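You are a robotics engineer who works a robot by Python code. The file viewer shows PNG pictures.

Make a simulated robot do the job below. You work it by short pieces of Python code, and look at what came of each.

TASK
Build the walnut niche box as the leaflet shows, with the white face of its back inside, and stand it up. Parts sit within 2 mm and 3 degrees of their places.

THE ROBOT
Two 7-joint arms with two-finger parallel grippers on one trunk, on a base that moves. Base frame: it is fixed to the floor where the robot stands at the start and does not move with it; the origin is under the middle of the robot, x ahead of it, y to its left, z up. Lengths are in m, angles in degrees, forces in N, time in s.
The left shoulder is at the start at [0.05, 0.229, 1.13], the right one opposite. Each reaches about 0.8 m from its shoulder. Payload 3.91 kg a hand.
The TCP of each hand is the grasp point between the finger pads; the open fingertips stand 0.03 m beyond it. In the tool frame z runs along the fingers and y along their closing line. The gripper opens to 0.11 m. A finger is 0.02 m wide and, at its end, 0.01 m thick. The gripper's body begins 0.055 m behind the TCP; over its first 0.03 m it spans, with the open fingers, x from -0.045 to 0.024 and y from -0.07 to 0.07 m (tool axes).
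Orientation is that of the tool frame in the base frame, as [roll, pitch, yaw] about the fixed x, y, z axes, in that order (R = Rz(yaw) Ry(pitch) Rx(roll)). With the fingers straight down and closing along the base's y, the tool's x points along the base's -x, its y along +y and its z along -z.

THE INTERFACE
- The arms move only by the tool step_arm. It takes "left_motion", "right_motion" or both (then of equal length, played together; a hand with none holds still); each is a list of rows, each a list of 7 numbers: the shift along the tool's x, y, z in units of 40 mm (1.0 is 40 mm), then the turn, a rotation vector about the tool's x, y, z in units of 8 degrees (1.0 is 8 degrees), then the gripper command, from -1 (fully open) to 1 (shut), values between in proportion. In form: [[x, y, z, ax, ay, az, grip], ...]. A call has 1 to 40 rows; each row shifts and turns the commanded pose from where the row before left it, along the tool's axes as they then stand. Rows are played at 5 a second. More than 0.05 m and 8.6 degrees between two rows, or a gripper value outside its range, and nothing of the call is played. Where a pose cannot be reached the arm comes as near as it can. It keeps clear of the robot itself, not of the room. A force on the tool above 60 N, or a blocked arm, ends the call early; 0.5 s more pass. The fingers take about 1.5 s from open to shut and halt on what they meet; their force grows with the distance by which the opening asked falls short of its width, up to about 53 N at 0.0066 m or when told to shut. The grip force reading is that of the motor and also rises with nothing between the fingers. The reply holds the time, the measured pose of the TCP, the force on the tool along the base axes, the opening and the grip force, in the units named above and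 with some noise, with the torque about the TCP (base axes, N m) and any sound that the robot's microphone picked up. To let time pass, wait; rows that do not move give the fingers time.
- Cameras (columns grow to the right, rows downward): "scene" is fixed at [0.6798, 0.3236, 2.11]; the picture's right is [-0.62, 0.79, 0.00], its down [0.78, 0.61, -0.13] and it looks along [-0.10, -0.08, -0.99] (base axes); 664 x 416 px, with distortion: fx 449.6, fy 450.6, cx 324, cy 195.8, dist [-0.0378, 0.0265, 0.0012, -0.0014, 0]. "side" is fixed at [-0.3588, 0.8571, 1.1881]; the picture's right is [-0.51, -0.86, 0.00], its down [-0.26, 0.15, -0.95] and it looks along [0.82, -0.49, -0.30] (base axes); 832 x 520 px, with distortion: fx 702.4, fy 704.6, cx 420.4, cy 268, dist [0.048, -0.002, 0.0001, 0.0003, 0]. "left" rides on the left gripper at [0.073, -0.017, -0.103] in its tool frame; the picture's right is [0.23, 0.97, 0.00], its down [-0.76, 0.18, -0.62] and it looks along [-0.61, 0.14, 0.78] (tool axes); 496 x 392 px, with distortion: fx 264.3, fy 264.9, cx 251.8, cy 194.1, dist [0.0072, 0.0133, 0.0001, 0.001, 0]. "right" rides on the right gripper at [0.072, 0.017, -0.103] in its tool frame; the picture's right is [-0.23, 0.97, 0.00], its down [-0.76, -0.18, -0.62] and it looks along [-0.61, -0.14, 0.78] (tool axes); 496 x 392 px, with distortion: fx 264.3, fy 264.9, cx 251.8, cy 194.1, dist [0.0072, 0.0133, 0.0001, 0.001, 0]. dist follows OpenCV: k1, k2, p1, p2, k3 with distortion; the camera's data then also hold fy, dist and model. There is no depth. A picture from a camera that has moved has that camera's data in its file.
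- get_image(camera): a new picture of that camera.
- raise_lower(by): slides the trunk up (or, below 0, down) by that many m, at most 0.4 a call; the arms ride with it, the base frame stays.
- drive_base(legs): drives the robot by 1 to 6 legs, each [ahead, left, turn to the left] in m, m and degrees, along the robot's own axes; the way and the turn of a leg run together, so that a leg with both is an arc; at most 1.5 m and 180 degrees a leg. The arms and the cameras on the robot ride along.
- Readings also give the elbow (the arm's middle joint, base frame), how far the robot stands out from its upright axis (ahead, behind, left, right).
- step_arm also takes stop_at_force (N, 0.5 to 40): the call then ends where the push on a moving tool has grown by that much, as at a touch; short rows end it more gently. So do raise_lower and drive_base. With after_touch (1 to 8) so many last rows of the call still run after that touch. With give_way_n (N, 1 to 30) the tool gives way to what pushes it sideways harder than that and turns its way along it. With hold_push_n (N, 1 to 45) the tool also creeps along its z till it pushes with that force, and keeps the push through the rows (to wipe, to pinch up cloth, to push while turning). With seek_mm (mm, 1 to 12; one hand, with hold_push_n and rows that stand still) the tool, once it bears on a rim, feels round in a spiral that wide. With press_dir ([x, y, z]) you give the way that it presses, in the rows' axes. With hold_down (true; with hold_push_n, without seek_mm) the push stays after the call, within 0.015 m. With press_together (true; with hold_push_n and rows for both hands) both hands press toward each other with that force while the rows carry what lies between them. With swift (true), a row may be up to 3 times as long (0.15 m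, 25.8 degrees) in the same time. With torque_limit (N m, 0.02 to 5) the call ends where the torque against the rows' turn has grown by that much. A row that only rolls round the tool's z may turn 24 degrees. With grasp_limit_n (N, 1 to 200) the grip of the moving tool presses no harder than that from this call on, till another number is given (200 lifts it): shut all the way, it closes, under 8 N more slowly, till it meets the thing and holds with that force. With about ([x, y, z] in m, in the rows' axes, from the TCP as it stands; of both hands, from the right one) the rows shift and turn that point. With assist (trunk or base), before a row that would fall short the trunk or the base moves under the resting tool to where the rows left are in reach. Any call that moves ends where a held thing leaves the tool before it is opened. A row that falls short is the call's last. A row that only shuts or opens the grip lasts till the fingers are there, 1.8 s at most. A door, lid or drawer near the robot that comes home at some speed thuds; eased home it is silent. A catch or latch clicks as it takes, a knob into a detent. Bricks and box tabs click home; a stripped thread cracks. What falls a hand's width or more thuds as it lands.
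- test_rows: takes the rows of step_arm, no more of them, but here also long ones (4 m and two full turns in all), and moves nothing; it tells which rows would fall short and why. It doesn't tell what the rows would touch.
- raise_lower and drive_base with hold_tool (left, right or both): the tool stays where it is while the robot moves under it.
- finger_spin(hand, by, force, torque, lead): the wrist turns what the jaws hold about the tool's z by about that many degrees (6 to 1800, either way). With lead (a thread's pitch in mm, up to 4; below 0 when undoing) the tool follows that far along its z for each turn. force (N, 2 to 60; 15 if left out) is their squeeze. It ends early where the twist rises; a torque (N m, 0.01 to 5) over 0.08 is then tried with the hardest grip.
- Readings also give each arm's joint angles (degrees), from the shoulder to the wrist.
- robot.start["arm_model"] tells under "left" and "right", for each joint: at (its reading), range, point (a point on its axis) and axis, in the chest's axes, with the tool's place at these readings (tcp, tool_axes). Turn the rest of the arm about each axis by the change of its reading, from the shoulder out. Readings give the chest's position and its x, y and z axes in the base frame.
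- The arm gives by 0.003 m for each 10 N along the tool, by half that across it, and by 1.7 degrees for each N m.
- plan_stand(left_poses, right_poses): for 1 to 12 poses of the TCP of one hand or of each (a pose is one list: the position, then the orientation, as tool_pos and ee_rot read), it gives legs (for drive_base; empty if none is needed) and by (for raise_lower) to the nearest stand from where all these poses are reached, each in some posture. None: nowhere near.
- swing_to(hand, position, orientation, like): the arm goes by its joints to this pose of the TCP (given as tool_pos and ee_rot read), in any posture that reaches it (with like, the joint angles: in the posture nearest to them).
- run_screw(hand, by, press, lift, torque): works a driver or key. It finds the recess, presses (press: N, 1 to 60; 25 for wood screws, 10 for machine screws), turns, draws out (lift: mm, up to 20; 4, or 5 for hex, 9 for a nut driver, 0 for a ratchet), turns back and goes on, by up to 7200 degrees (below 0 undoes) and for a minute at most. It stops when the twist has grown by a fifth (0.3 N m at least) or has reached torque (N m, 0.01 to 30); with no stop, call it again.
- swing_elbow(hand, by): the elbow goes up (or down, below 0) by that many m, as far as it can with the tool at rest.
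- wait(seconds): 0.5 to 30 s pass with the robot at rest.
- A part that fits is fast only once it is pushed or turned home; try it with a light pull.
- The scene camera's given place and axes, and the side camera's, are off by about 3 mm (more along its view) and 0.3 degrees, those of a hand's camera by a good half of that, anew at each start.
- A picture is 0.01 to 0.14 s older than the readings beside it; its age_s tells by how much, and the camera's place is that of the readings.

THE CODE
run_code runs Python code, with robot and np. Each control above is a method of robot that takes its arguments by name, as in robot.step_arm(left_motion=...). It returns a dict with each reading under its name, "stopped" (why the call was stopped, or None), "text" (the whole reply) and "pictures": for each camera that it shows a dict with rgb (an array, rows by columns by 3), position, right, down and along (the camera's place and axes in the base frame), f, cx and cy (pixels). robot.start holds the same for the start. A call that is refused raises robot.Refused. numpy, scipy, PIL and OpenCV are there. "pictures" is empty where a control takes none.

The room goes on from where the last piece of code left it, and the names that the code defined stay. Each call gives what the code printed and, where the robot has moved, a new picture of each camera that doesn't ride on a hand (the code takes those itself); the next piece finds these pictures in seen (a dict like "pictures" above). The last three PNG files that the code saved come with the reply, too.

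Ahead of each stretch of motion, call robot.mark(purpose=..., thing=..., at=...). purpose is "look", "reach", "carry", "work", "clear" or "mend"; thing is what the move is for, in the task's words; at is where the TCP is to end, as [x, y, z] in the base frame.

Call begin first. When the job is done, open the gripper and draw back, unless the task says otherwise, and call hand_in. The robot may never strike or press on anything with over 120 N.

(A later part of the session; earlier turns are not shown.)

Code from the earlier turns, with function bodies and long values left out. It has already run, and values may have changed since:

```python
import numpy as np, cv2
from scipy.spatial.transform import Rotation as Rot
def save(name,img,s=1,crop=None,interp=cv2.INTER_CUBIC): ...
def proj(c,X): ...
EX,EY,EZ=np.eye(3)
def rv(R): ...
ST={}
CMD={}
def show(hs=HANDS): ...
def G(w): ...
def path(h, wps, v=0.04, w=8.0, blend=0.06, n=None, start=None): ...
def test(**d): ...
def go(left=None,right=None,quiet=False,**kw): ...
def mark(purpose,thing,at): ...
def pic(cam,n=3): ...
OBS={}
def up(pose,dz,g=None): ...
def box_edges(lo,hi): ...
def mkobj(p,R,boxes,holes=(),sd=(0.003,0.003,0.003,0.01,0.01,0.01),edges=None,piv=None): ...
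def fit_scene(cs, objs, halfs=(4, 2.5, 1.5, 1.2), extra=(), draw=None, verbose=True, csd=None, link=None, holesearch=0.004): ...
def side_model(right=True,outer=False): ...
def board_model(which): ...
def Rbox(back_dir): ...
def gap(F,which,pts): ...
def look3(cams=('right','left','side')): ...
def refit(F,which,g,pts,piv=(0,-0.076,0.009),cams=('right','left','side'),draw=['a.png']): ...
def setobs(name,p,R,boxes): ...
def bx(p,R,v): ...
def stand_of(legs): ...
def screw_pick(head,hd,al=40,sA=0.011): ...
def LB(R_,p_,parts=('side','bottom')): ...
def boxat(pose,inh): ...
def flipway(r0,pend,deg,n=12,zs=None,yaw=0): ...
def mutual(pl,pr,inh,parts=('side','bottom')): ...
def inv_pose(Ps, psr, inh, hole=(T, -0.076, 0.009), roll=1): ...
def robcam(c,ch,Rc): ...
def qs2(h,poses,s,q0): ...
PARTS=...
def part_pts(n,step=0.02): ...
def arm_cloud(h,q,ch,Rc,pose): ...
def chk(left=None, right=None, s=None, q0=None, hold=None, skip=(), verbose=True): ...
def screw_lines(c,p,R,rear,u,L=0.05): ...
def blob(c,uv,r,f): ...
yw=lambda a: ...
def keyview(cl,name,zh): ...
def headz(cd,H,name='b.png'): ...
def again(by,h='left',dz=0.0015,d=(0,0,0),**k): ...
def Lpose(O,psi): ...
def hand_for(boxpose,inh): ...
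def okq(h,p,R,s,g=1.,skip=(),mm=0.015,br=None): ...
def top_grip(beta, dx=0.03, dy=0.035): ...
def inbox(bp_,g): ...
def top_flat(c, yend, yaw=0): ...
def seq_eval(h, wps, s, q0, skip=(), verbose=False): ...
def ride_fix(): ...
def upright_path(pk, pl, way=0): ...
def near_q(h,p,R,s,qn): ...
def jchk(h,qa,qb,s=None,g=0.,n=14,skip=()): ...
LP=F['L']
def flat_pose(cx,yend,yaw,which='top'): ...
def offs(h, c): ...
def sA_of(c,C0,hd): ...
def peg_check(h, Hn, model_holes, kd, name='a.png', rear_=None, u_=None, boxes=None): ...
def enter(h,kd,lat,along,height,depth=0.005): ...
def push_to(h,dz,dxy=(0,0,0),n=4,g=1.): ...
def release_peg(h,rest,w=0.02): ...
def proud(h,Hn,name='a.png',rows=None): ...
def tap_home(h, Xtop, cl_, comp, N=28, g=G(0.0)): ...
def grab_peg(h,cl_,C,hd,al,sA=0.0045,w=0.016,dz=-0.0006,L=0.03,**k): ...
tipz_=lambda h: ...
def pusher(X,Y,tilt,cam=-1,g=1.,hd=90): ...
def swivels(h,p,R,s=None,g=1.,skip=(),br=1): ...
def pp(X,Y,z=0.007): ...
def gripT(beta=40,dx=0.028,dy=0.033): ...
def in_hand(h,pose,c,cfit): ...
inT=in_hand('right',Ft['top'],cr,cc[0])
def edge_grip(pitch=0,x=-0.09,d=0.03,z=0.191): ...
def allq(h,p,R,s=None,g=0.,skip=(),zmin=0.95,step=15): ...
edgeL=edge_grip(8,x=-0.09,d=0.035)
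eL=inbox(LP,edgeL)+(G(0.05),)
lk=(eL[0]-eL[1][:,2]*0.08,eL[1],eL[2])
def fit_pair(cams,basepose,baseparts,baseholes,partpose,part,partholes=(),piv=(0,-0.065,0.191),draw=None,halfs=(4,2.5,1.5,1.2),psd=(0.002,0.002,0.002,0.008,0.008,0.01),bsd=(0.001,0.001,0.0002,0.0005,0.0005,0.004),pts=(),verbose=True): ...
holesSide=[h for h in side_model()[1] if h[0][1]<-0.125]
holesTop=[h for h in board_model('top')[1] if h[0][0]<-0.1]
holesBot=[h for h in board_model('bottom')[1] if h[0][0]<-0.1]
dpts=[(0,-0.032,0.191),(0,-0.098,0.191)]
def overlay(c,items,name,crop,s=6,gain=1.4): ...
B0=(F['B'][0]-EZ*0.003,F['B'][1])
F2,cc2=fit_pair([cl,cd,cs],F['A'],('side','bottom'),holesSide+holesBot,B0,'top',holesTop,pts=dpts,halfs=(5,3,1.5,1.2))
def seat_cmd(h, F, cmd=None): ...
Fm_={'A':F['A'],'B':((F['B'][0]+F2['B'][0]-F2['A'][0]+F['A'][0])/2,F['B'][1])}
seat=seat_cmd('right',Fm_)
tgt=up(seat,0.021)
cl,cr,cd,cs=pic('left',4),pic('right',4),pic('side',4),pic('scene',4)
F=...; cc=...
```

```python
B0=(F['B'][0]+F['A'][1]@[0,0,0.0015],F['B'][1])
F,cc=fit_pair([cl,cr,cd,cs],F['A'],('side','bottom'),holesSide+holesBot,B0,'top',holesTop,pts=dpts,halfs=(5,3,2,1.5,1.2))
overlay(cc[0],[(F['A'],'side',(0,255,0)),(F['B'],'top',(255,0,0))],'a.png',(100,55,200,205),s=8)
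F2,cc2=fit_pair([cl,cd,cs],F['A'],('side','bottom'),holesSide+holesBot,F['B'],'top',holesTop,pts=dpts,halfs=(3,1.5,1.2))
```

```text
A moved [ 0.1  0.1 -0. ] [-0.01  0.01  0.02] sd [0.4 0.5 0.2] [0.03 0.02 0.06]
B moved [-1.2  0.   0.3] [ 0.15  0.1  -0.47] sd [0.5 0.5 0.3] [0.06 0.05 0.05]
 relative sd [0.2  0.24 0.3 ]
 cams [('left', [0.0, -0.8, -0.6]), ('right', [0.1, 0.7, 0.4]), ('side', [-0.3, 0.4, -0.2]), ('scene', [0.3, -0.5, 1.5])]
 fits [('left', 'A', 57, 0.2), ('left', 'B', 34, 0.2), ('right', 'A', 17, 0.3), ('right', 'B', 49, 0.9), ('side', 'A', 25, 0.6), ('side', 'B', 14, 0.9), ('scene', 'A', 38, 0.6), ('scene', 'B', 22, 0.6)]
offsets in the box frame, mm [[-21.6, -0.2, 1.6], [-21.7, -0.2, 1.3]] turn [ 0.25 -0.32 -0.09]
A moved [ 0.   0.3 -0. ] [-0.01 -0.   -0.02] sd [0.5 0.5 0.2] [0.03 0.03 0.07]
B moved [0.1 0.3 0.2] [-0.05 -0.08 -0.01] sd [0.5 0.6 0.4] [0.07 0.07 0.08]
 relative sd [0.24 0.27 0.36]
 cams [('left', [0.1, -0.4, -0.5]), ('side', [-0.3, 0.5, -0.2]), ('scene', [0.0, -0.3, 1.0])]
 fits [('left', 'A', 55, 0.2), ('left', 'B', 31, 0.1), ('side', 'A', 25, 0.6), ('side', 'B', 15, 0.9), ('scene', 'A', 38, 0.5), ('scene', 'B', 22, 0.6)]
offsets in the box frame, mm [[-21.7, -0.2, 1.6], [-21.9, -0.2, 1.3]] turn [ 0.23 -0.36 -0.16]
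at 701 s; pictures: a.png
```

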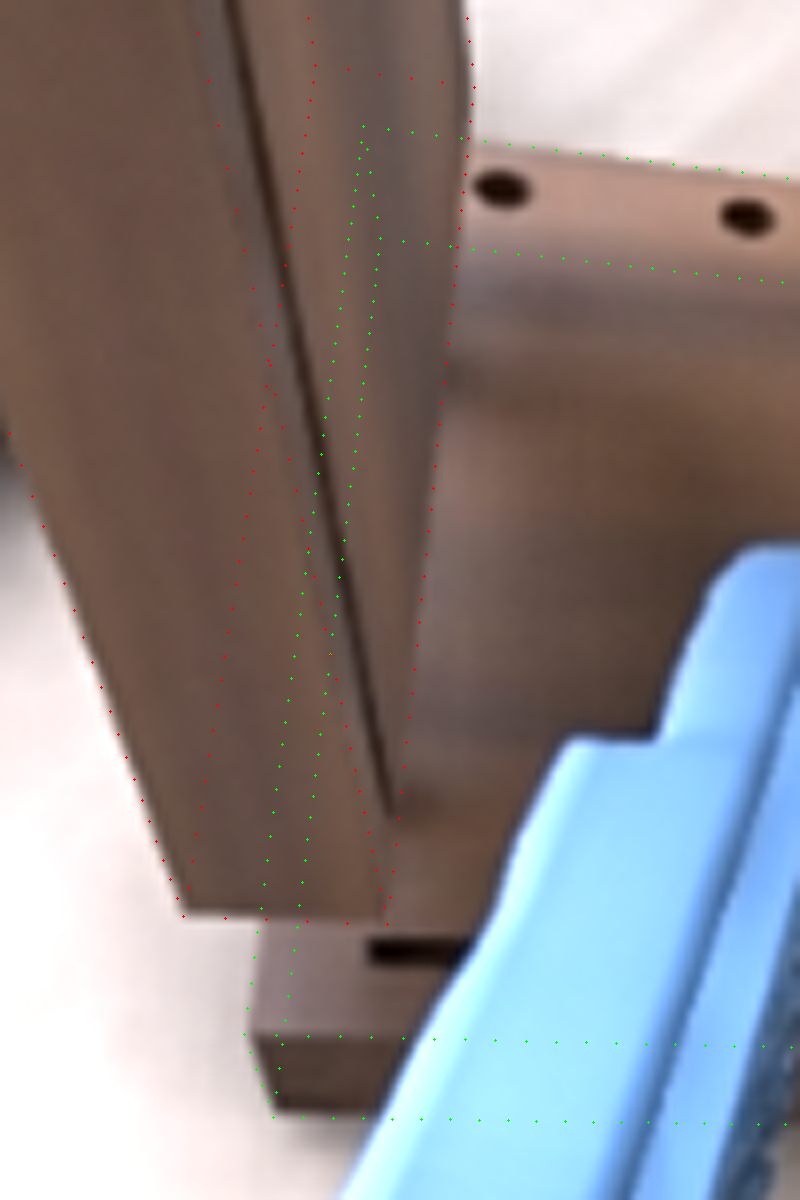

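```python
import inspect
import linecache, types
fs=[(k,v) for k,v in globals().items() if isinstance(v,types.FunctionType) and not k.startswith('_')]
out=[]
for k,v in fs:
    try: s=inspect.getsource(v); out.append((k,len(s)))
    except Exception: pass
print(out)
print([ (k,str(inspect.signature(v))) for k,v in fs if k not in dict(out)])
```

```text
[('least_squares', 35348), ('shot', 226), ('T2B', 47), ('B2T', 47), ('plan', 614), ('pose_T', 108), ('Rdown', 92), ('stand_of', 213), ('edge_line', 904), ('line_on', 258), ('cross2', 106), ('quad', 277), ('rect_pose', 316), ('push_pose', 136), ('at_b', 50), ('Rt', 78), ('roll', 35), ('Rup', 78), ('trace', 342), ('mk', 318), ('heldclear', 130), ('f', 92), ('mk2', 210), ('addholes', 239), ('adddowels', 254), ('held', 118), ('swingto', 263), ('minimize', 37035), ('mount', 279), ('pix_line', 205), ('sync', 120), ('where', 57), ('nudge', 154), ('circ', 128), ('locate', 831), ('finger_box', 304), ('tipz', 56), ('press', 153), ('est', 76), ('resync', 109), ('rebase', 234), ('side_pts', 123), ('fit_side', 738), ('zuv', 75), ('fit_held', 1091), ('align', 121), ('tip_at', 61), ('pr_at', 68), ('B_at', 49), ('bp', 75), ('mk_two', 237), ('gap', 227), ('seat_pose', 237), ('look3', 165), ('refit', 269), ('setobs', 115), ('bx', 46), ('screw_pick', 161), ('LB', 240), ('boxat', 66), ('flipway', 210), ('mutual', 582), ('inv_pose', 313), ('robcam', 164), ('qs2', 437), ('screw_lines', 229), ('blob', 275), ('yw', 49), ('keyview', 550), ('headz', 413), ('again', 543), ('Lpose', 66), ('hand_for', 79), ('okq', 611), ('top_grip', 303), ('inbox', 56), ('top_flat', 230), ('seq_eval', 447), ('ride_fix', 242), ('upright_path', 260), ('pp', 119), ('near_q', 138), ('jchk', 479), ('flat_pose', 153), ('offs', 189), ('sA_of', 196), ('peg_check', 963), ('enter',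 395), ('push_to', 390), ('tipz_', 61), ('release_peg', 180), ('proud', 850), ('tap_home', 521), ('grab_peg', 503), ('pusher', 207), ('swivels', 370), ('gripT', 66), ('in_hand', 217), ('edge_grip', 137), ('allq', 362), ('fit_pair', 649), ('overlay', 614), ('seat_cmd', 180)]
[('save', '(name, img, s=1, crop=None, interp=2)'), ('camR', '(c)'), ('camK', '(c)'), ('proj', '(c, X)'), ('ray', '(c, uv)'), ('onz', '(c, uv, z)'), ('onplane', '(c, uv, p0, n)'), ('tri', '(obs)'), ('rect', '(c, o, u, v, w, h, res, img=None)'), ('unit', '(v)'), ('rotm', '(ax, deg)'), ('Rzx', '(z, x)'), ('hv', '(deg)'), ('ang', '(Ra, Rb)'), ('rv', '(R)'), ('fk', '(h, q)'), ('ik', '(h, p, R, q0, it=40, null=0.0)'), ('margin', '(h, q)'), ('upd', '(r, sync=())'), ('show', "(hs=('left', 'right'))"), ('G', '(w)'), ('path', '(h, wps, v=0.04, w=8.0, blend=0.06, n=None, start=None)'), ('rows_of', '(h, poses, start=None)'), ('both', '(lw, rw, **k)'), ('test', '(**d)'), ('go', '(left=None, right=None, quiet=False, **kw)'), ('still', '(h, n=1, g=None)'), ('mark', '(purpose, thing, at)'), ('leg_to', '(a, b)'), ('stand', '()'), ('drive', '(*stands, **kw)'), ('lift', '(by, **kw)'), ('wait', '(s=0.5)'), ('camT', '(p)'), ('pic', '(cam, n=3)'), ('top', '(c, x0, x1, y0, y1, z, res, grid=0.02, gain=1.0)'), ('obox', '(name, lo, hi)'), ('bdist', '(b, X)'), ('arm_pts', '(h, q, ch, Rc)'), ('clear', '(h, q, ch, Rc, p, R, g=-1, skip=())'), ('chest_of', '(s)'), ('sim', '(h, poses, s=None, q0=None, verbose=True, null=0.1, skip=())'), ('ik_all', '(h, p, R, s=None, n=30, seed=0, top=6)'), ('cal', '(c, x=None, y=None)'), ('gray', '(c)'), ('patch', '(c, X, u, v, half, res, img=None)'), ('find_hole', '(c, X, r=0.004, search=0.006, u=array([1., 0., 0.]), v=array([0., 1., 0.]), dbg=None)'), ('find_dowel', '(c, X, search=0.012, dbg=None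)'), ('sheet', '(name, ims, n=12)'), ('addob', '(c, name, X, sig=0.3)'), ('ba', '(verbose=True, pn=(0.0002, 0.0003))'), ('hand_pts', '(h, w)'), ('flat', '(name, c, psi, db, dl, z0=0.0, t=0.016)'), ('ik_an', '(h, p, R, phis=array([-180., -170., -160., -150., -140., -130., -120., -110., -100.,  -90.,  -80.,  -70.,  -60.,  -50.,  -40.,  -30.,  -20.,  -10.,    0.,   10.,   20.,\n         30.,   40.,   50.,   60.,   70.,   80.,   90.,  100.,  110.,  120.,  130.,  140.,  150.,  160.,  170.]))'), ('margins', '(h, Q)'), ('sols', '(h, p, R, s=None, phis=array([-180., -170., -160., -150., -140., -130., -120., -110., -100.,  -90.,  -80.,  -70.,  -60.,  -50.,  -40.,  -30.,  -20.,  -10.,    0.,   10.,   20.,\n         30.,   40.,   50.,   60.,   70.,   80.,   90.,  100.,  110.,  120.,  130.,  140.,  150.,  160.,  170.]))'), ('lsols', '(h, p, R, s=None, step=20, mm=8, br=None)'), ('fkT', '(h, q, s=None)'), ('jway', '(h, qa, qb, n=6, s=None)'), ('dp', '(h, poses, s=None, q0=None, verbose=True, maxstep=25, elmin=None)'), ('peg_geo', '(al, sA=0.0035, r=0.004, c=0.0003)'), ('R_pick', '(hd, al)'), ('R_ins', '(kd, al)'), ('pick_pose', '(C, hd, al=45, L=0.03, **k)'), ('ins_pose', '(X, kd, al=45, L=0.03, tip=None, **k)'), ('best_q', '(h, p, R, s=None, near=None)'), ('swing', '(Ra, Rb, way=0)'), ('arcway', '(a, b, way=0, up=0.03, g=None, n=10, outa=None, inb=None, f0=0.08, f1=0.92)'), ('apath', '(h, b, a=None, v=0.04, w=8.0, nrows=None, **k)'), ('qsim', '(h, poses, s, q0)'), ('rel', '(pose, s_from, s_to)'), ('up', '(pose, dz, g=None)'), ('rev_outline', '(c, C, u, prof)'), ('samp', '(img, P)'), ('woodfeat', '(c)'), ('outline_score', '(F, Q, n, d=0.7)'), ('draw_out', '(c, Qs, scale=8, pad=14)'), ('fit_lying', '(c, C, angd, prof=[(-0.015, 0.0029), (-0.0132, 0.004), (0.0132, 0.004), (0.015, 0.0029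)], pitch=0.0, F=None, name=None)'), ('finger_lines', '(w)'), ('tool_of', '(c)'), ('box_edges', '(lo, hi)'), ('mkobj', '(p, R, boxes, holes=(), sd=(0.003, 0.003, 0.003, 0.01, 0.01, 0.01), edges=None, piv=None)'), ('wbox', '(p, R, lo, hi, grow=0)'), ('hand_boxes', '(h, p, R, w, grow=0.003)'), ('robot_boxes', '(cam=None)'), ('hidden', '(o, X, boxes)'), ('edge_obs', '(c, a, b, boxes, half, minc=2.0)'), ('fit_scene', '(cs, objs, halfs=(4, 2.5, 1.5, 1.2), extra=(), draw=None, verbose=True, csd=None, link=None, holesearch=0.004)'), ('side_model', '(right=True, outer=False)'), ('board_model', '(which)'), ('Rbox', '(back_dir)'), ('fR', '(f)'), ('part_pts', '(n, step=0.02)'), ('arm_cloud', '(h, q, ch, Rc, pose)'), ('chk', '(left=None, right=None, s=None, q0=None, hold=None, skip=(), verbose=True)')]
at 701 s; pictures: none, as the robot has not moved
```

```python
show(); print(CMD)
cl=pic('left'); cr=pic('right'); cs=pic('scene'); cd=pic('side')
save('a.png',np.hstack([cl['rgb'],cr['rgb']])*1.2,s=1.6); save('b.png',cs['rgb'],s=2); save('c.png',cd['rgb'],s=1.6)
print(holesSide,holesTop,dpts); print(list(OBS))
```

```text
t 701.5 stopped None chest [-0.2446  0.1907  1.1047] head 21.0 {'left_mean force': [-0.1, 0.04, -0.03], 'right_mean force': [0.2, -0.22, -3.69], "right joints allow a turn about the tool's z of": [270.0, -90.0], 'stops so far': 2}
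  left p [0.2328 0.2431 0.9178] z [ 0.316 -0.872 -0.375] x [ 0.128 -0.352  0.927] err mm [-0.3  1.  -0.4] deg [-0.   0.  -0.1]
     F [-1.   0.6  0.5] M [0.   0.   0.03] w 0.0486 gf 0.1 q [ 81.  20. -98.  88. -37.  24. -68.] el [-0.04   0.612  1.053]
  right p [0.3668 0.1481 1.0685] z [-0.394  0.689 -0.609] x [-0.309  0.524  0.793] err mm [ 1.5  0.9 -0.2] deg [ 0.1  0.  -0.2]
     F [-0.5  0.6 -3.7] M [-0.07 -0.04 -0.01] w 0.0178 gf 52.5 q [ 104.   44. -102.   53.  -28.   93.  -87.] el [ 0.17  -0.111  1.16 ]
{'left': (array([0.2331, 0.2421, 0.9182]), array([[ 0.1281, -0.9397,  0.3171],
       [-0.352 , -0.342 , -0.8713],
       [ 0.9272,  0.    , -0.3746]]), np.float64(0.09090909090909083)), 'right': (array([0.3652, 0.1472, 1.0687]), array([[-0.3113,  0.864 , -0.3958],
       [ 0.5242,  0.5035,  0.6869],
       [ 0.7927,  0.0064, -0.6096]]), 1.0)}
[((0, -0.131, 0.182), (-1, 0, 0), 0.004), ((0, -0.131, 0.15), (-1, 0, 0), 0.004)] [((-0.264, -0.032, 0.191), (-1, 0, 0), 0.004), ((-0.264, -0.065, 0.191), (-1, 0, 0), 0.0025), ((-0.264, -0.098, 0.191), (-1, 0, 0), 0.004)] [(0, -0.032, 0.191), (0, -0.098, 0.191)]
['table', 'wall', 'wall2', 'sill', 'window', 'rack', 'drivers', 'leaflet', 'foot', 'sideL', 'back', 'rail', 's2', 's3', 'L', 'L1']
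at 701 s; pictures: a.png, b.png, c.png
```

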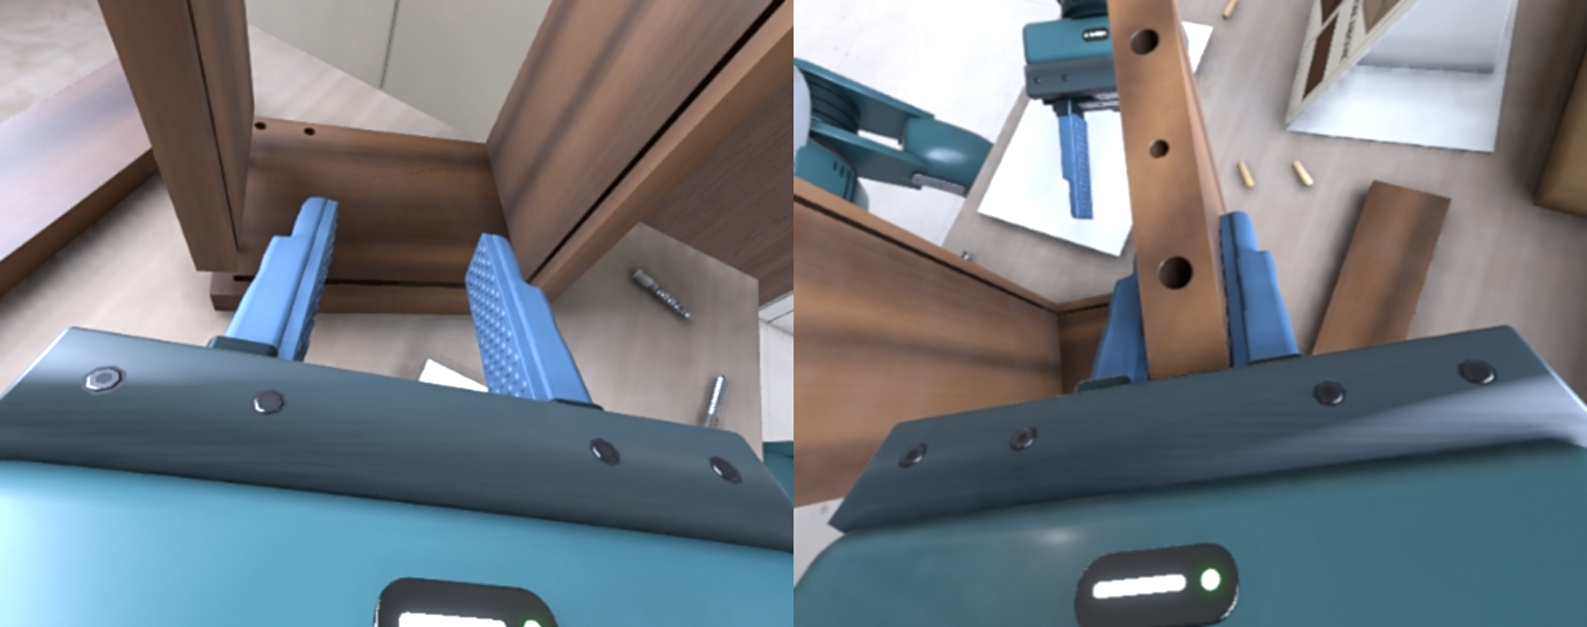

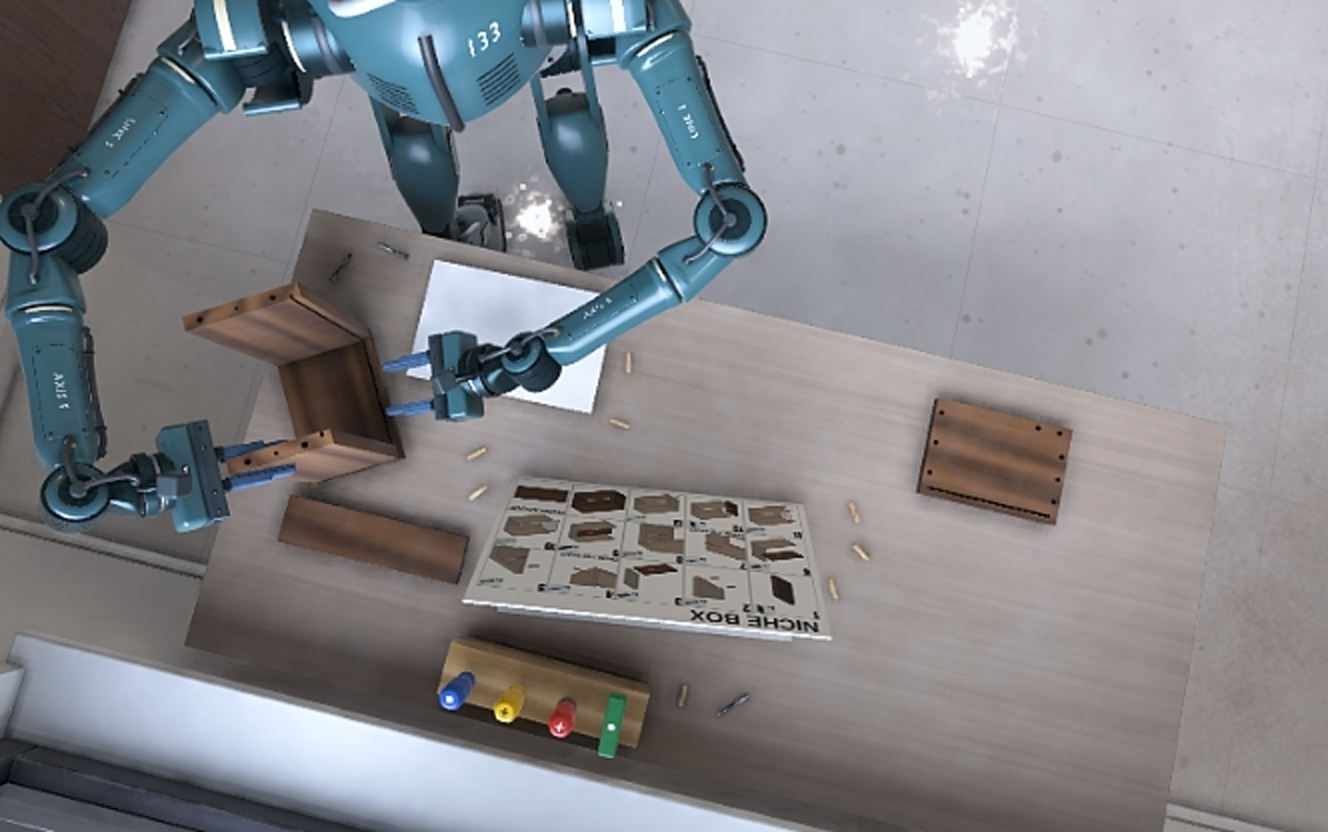

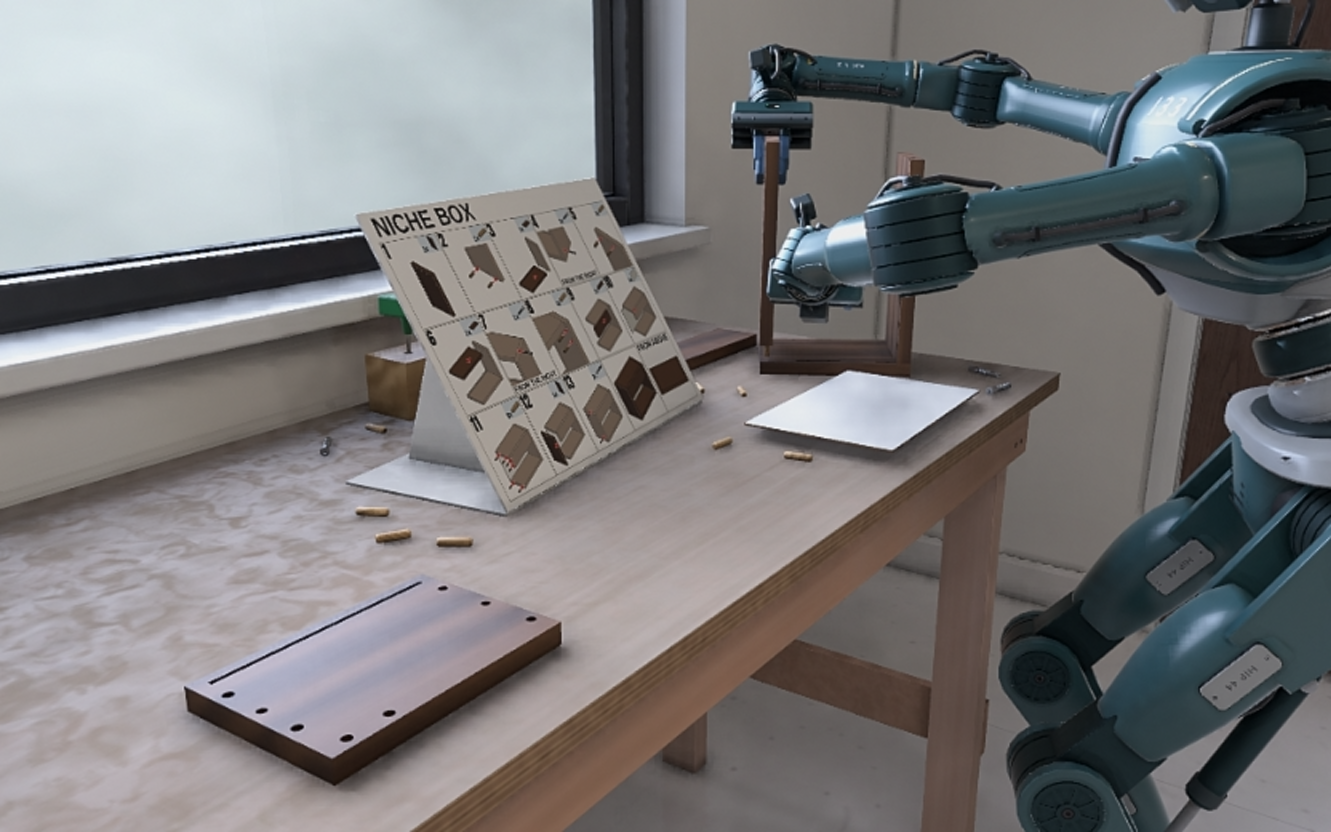

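```python
Fn,cc=fit_pair([cl,cr,cd,cs],F['A'],['side','bottom'],holesSide+holesBot,F['B'],'top',holesTop,halfs=(5,3,2,1.5,1.2),pts=dpts,draw=['a.png','b.png','c.png',None])
```

```text
A moved [-0.1  0.  -0. ] [-0.01  0.01  0.  ] sd [0.4 0.5 0.2] [0.03 0.02 0.06]
B moved [-0.1  0.  -0. ] [-0.  0. -0.] sd [0.5 0.5 0.3] [0.06 0.05 0.05]
 relative sd [0.2  0.24 0.3 ]
 cams [('left', [0.0, -0.8, -0.6]), ('right', [0.1, 0.8, 0.4]), ('side', [-0.4, 0.5, -0.2]), ('scene', [0.2, -0.5, 1.5])]
 fits [('left', 'A', 56, 0.2), ('left', 'B', 33, 0.2), ('right', 'A', 17, 0.3), ('right', 'B', 48, 0.9), ('side', 'A', 24, 0.6), ('side', 'B', 14, 0.9), ('scene', 'A', 38, 0.6), ('scene', 'B', 22, 0.6)]
offsets in the box frame, mm [[-21.6, -0.1, 1.6], [-21.7, -0.1, 1.3]] turn [ 0.25 -0.32 -0.08]
at 701 s; pictures: a.png, b.png, c.png
```

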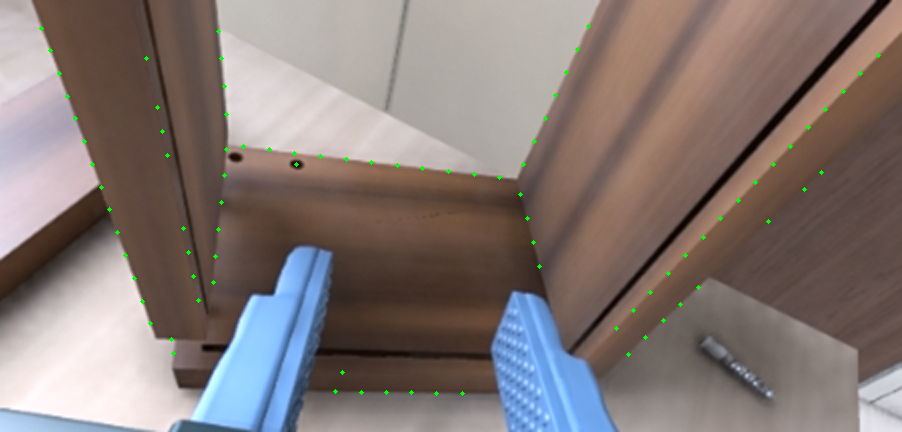

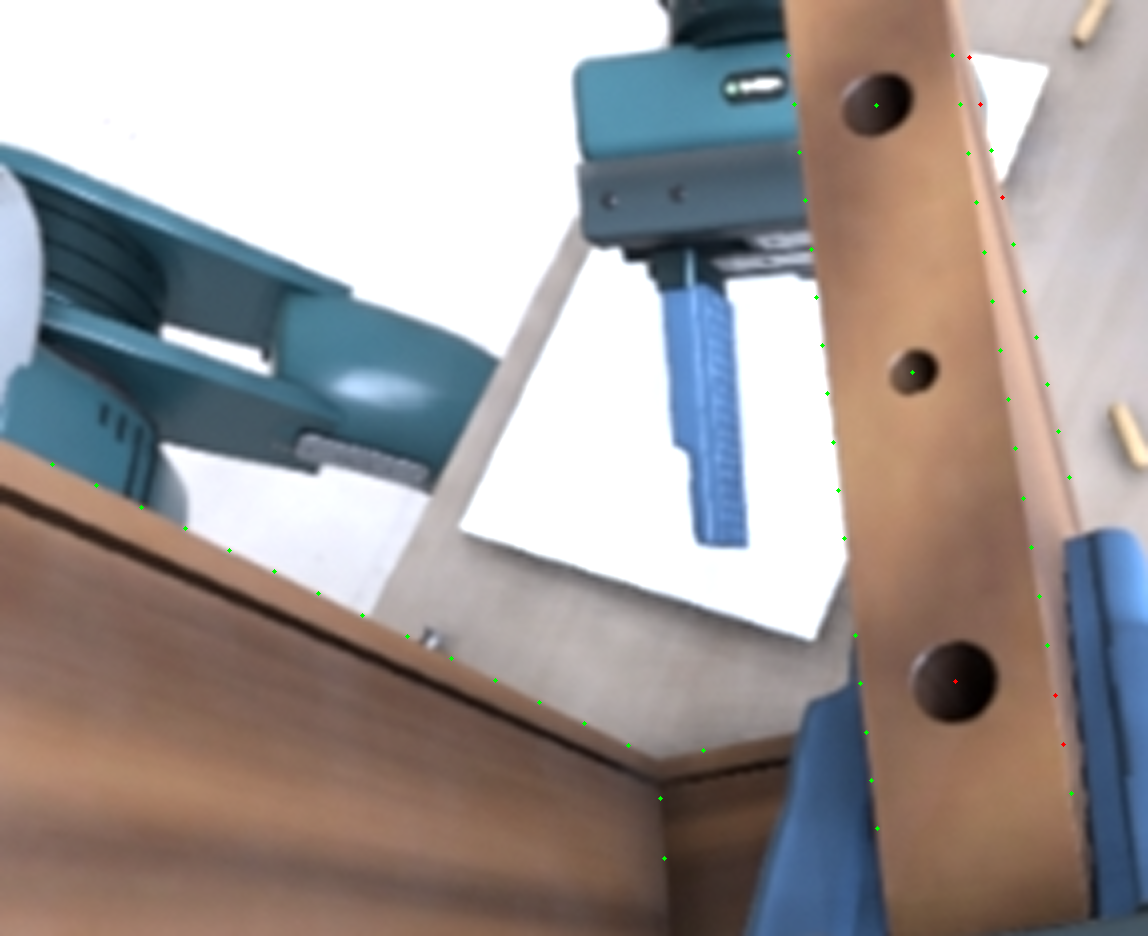

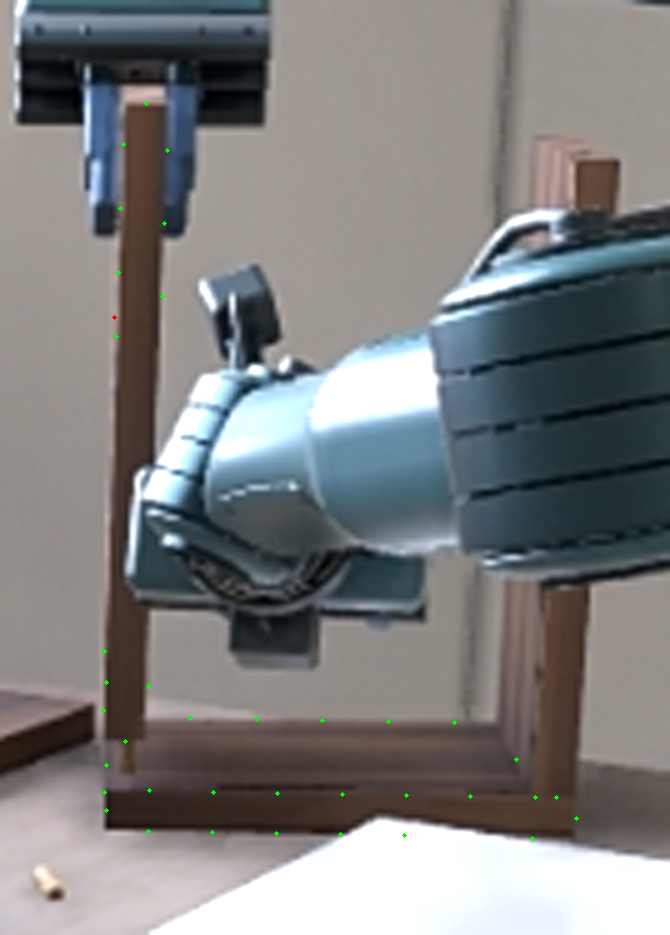

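```python
F=Fn
seat=seat_cmd('right',F); print(seat[0],CMD['right'][0])
bz=F['A'][1][:,2]
tg=(seat[0]+EZ*0.0197+bz*0.0003,seat[1],1.)
mark('carry','top board',seat[0])
r=go(right=[(CMD['right'][0]*0.3+tg[0]*0.7,tg[1],1.),tg,tg,tg])
cl=pic('left'); cr=pic('right'); cs=pic('scene'); cd=pic('side')
Fn,cc=fit_pair([cl,cr,cd,cs],F['A'],['side','bottom'],holesSide+holesBot,(F['A'][0]+EZ*0.0197,F['A'][1]),'top',holesTop,halfs=(5,3,2,1.5,1.2),pts=dpts,draw=['a.png',None,'c.png',None])
```

```text
[0.3653 0.147  1.047 ] [0.3652 0.1472 1.0687]
t 702.3 stopped None chest [-0.2446  0.1908  1.1046] head 21.0 {'left_mean force': [-0.28, -0.35, 0.12], 'right_mean force': [-0.03, 0.56, -3.79], "right joints allow a turn about the tool's z of": [270.0, -90.0], 'stops so far': 2}
  right p [0.3666 0.1482 1.0658] z [-0.406  0.681 -0.609] x [-0.308  0.525  0.793] err mm [ 1.   1.  -0.9] deg [-0.1  0.2  0.2]
     F [ 1.7  0.3 -4.3] M [-0.12 -0.04 -0.02] w 0.0178 gf 53.3 q [ 104.   44. -102.   53.  -28.   94.  -87.] el [ 0.172 -0.107  1.157]
A moved [-0.2  0.2 -0. ] [-0.02 -0.   -0.01] sd [0.4 0.5 0.2] [0.03 0.02 0.06]
B moved [-1.1 -0.1  0. ] [-0.14  0.22  0.25] sd [0.5 0.5 0.3] [0.06 0.05 0.05]
 relative sd [0.2  0.24 0.31]
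 cams [('left', [-0.1, -0.4, -0.5]), ('right', [0.7, 0.3, 0.0]), ('side', [-0.4, 0.3, -0.2]), ('scene', [-0.0, -0.2, 1.2])]
 fits [('left', 'A', 58, 0.2), ('left', 'B', 34, 0.2), ('right', 'A', 17, 0.5), ('right', 'B', 48, 1.0), ('side', 'A', 25, 0.7), ('side', 'B', 14, 0.9), ('scene', 'A', 38, 0.4), ('scene', 'B', 22, 0.4)]
offsets in the box frame, mm [[-19.7, 0.2, -1.1], [-19.7, 0.2, -0.8]] turn [-0.26  0.26  0.01]
at 702 s; pictures: scene, side, a.png, c.png
```

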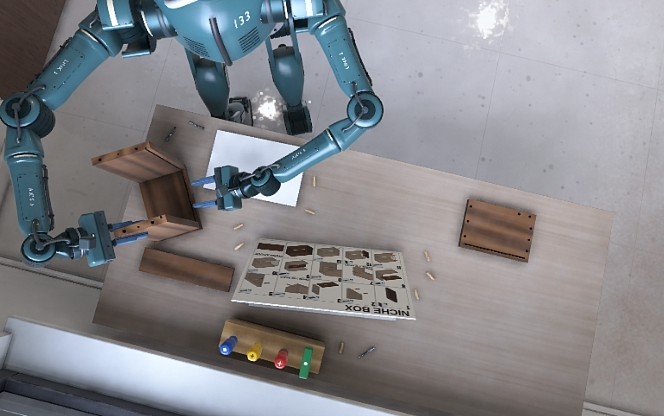

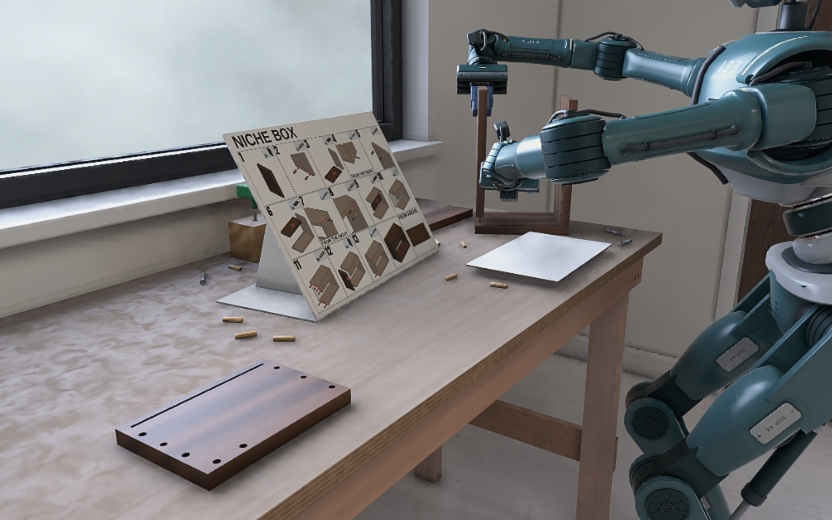

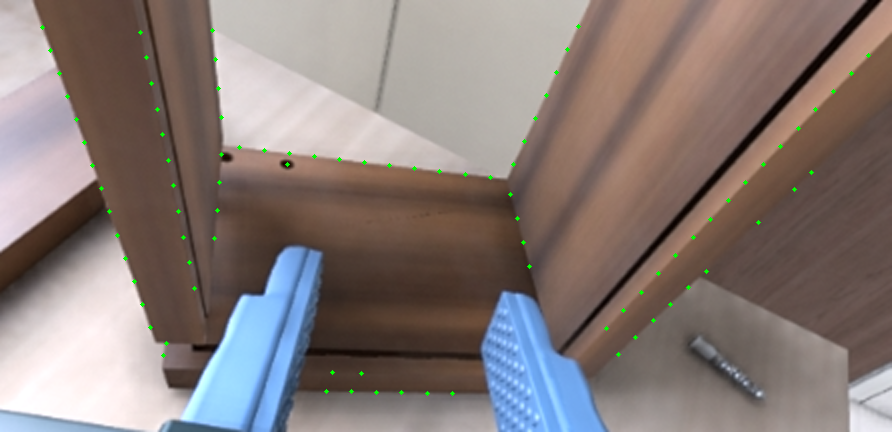

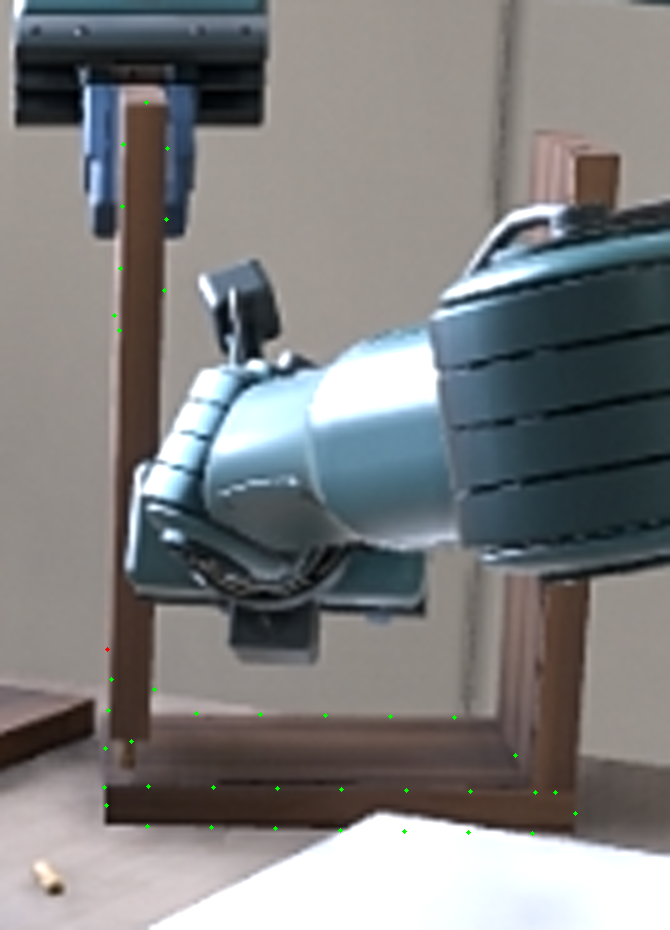

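```python
F=Fn; s2_=seat_cmd('right',F); c0=CMD['right']
Rm=Rot.from_matrix([c0[1],s2_[1]]).mean(weights=[0.45,0.55]).as_matrix(); pm=0.5*(c0[0]-EZ*0.0197)+0.5*s2_[0]
seat=(pm,Rm,1.)
mark('work','top board',pm)
P=[(pm+EZ*h_,Rm,1.) for h_ in (0.0192,0.018,0.0165,0.015,0.013,0.011,0.011,0.011)]
r=go(right=P)
cl=pic('left'); cr=pic('right'); cs=pic('scene'); cd=pic('side')
Fn,cc=fit_pair([cl,cr,cd,cs],F['A'],['side','bottom'],holesSide+holesBot,(F['A'][0]+EZ*0.014,F['A'][1]),'top',holesTop,halfs=(5,3,2,1.5,1.2),pts=dpts,draw=['a.png',None,'c.png',None],psd=(0.002,0.002,0.004,0.008,0.008,0.01))
```

```text
t 704.0 stopped None chest [-0.2446  0.1897  1.1015] head 21.0 {'left_mean force': [0.38, 0.09, -0.15], 'right_mean force': [1.36, -0.18, 3.6], "right joints allow a turn about the tool's z of": [270.0, -90.0], 'stops so far': 2}
  right p [0.3654 0.147  1.0609] z [-0.401  0.686 -0.607] x [-0.311  0.522  0.794] err mm [-0.2 -0.1  2.9] deg [ 0.1 -0.   0.2]
     F [-0.3 -0.6  3.3] M [-0.08 -0.1  -0.01] w 0.0178 gf 53.5 q [ 105.   44. -105.   53.  -26.   93.  -89.] el [ 0.172 -0.112  1.157]
A moved [ 0.2  0.1 -0.1] [-0.01  0.   -0.03] sd [0.4 0.5 0.2] [0.03 0.02 0.06]
B moved [ 0.6 -0.5  0.3] [ 0.16 -0.16  0.1 ] sd [0.5 0.5 0.3] [0.06 0.06 0.05]
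 relative sd [0.21 0.25 0.31]
 cams [('left', [0.2, -0.3, -0.6]), ('right', [-0.5, 0.2, 1.7]), ('side', [-0.2, 0.3, -0.5]), ('scene', [0.3, -0.1, 1.3])]
 fits [('left', 'A', 57, 0.2), ('left', 'B', 32, 0.3), ('right', 'A', 17, 0.4), ('right', 'B', 47, 1.0), ('side', 'A', 24, 0.6), ('side', 'B', 13, 0.9), ('scene', 'A', 39, 0.5), ('scene', 'B', 22, 0.6)]
offsets in the box frame, mm [[-14.4, -0.7, -0.1], [-14.3, -0.7, 0.1]] turn [-0.13 -0.23  0.07]
at 704 s; pictures: scene, side, a.png, c.png
```

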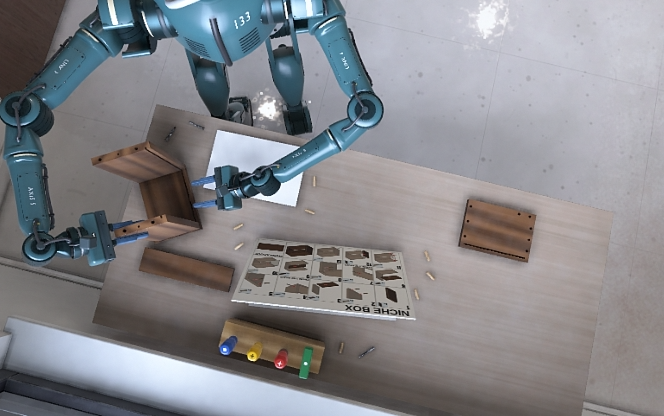

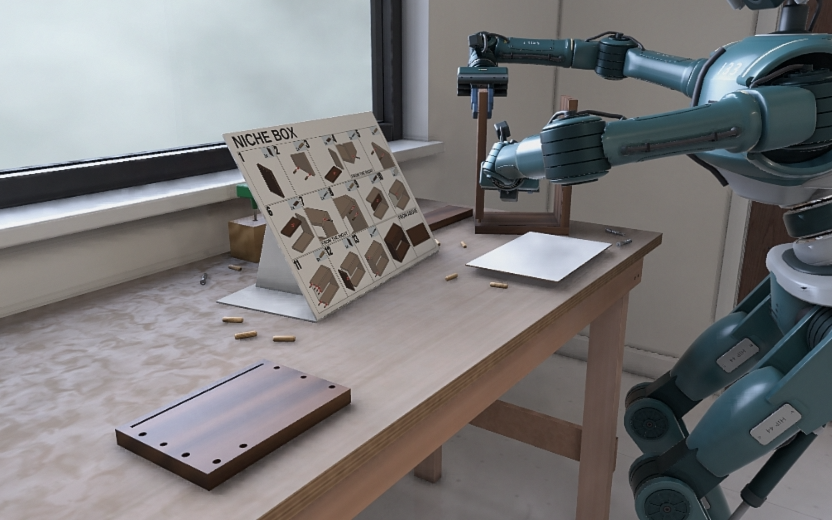

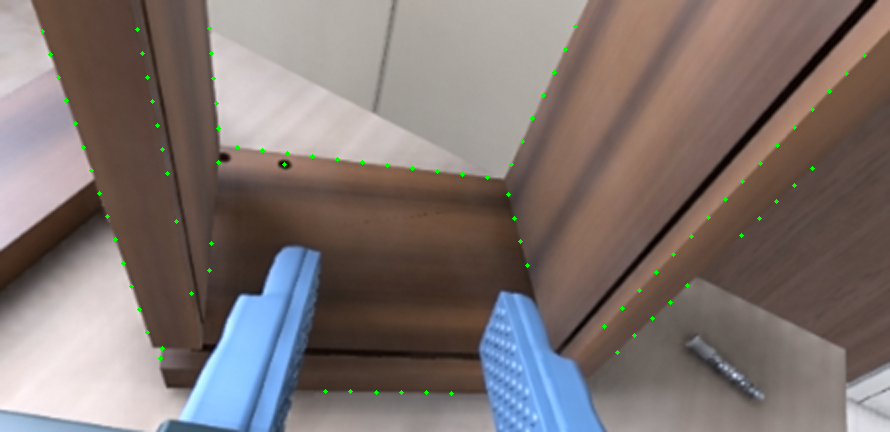

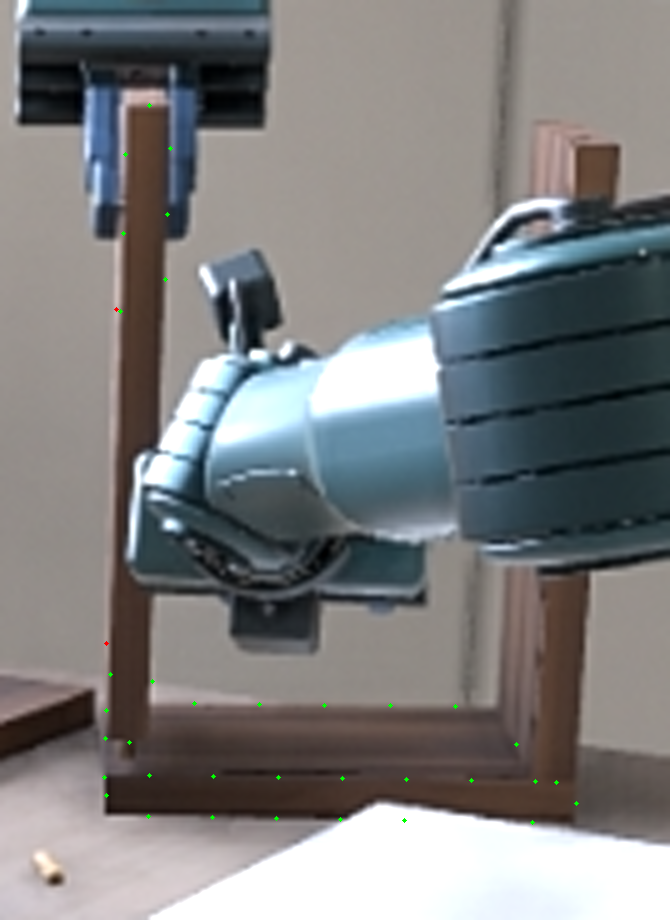

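```python
F=Fn; LP=F['A']
print(edgeL, eL, lk)
setobs('TOPB',F['B'][0],F['B'][1],[PARTS['top']])
Rb=LP[1]
print('left now in box',Rb.T@(CMD['left'][0]-LP[0]))
for part in ('side','bottom','top'): print(part,PARTS[part])
# masses: top 3.7 N
vol=lambda n:np.prod(np.subtract(PARTS[n][1],PARTS[n][0])); cen=lambda n:np.add(*PARTS[n])/2
def com(parts):
    w=np.array([vol(n) for n in parts])*3.72/vol('top'); return w.sum(),(w[:,None]*np.array([cen(n) for n in parts])).sum(0)/w.sum()
print(com(['side','bottom','top']))
```

```text
(array([-0.09 , -0.035,  0.191]), array([[-0.9903,  0.    ,  0.1392],
       [-0.1392, -0.    , -0.9903],
       [ 0.    , -1.    ,  0.    ]])) (array([0.337 , 0.1981, 0.9083]), array([[ 0.0698, -0.8667,  0.494 ],
       [-0.1211, -0.4989, -0.8582],
       [ 0.9902,  0.0001, -0.1398]]), 0.09090909090909083) (array([0.2975, 0.2668, 0.9194]), array([[ 0.0698, -0.8667,  0.494 ],
       [-0.1211, -0.4989, -0.8582],
       [ 0.9902,  0.0001, -0.1398]]), 0.09090909090909083)
left now in box [-0.1002  0.0545  0.1236]
side ((0, -0.14, 0), (0.018, 0, 0.2))
bottom ((-0.264, -0.14, 0), (0, 0, 0.018))
top ((-0.264, -0.122, 0.18200000000000002), (0, 0, 0.2))
(np.float64(11.22283159463488), array([-0.0914, -0.067 ,  0.0955]))
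at 704 s; pictures: none, as the robot has not moved
```

```python
gE=edge_grip(8,x=-0.104,d=0.035); pE=inbox(LP,gE); RE=pE[1]
pre=(pE[0]-RE[:,2]*0.08,RE,G(0.045))
P=path('left',[pre,(pE[0]-RE[:,2]*0.02,RE,G(0.04)),(pE[0],RE,G(0.032))],v=0.03,blend=0.025)
q=chk(left=P); 
ok=test(left=P)
d=offs('left',cl); print('offs',d, d@LP[1])
for p in P: print((LP[1].T@(p[0]-LP[0])).round(3))
```

```text
left n 6 err 0.0000 margin 26 jump 7 j2max 21 q [ 66.   3. -79.  61. -36.  24. -82.] el [-0.01  0.52  0.98]
  right n 6 err 0.0000 margin 23 jump 2 j2max 44 q [ 104.   44. -103.   54.  -27.   92.  -88.] el [ 0.17 -0.11  1.15]
   {'l-arm': (0.05, ('wrist', 'TOPB', 5)), 'l-hand': (0.017, ('hand', 'TOPB', 5)), 'l-finger': (0.006, ('finger', 'TOPB', 5)), 'r-arm': (0.04, ('wrist', 'TOPB', 0)), 'r-hand': (0.014, ('hand', 'TOPB', 0)), 'r-finger': (-0.009, ('finger', 'TOPB', 0)), 'l-r': (0.105, ('finger', 'finger', 5))}
test(6 rows): every row is in reach
offs [-0.0002 -0.0004  0.0005] [-0.0005 -0.0003 -0.0004]
[-0.103  0.052  0.138]
[-0.11   0.048  0.167]
[-0.113  0.036  0.187]
[-0.11   0.01   0.191]
[-0.106 -0.02   0.191]
[-0.104 -0.035  0.191]
at 704 s; pictures: scene, side
```

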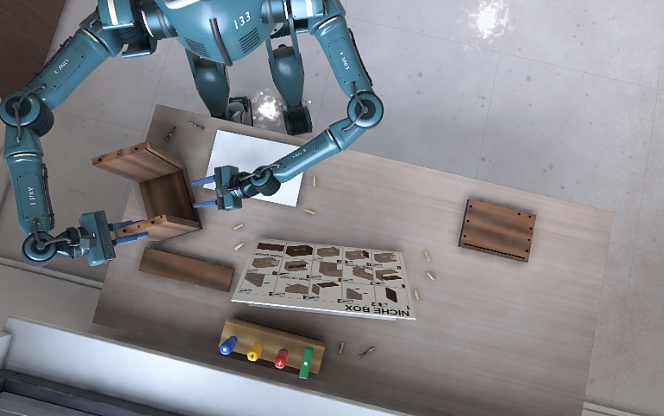

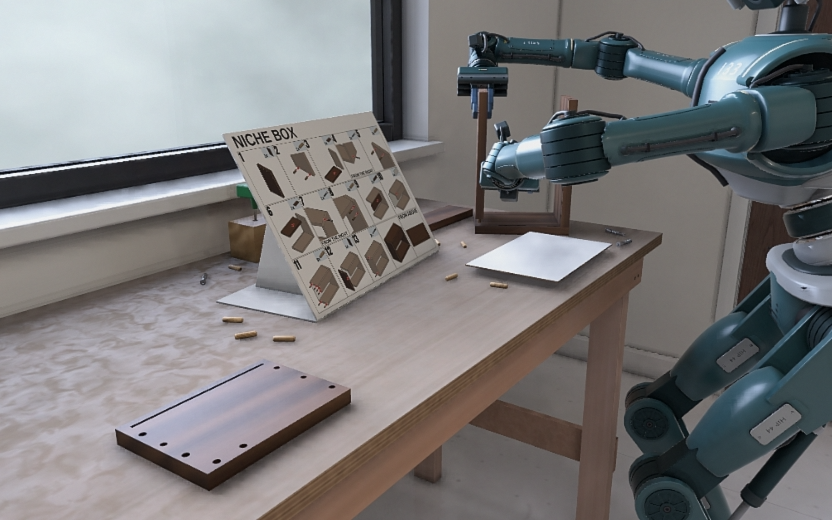

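```python
pre=(pE[0]-RE[:,2]*0.088,RE,G(0.046))
P=path('left',[pre,(pE[0]-RE[:,2]*0.02,RE,G(0.042)),(pE[0]+d,RE,G(0.032))],v=0.022,blend=0.02)
mark('reach','top board',pE[0])
r=go(left=P+[(P[-1][0],RE,1.)]*3); show('right')
```

```text
t 707.9 stopped None chest [-0.2447  0.1899  1.1014] head 21.0 {'left_mean force': [-0.68, 1.0, 0.04], 'right_mean force': [1.08, -0.1, 3.89], "left joints allow a turn about the tool's z of": [100.0, -310.0], 'stops so far': 2}
  left p [0.3358 0.1998 0.9221] z [ 0.503 -0.853 -0.141] x [ 0.069 -0.123  0.99 ] err mm [-0.5  1.3 -0.4] deg [ 0.2 -0.1  0.1]
     F [-4.2  2.1 -0.6] M [0.03 0.03 0.03] w 0.0179 gf 53.4 q [ 66.   3. -80.  61. -35.  24. -82.] el [-0.012  0.52   0.98 ]
t 707.9 stopped None chest [-0.2447  0.1899  1.1014] head 21.0 {'left_mean force': [-0.68, 1.0, 0.04], 'right_mean force': [1.08, -0.1, 3.89], "left joints allow a turn about the tool's z of": [100.0, -310.0], 'stops so far': 2}
  right p [0.3657 0.147  1.0607] z [-0.398  0.686 -0.609] x [-0.31   0.524  0.793] err mm [ 0.1 -0.1  2.7] deg [ 0.  -0.1 -0. ]
     F [ 1.1 -1.7  3.8] M [-0.07 -0.05 -0.03] w 0.0178 gf 53.0 q [ 105.   44. -105.   53.  -26.   93.  -89.] el [ 0.172 -0.111  1.158]
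at 708 s; pictures: scene, side
```

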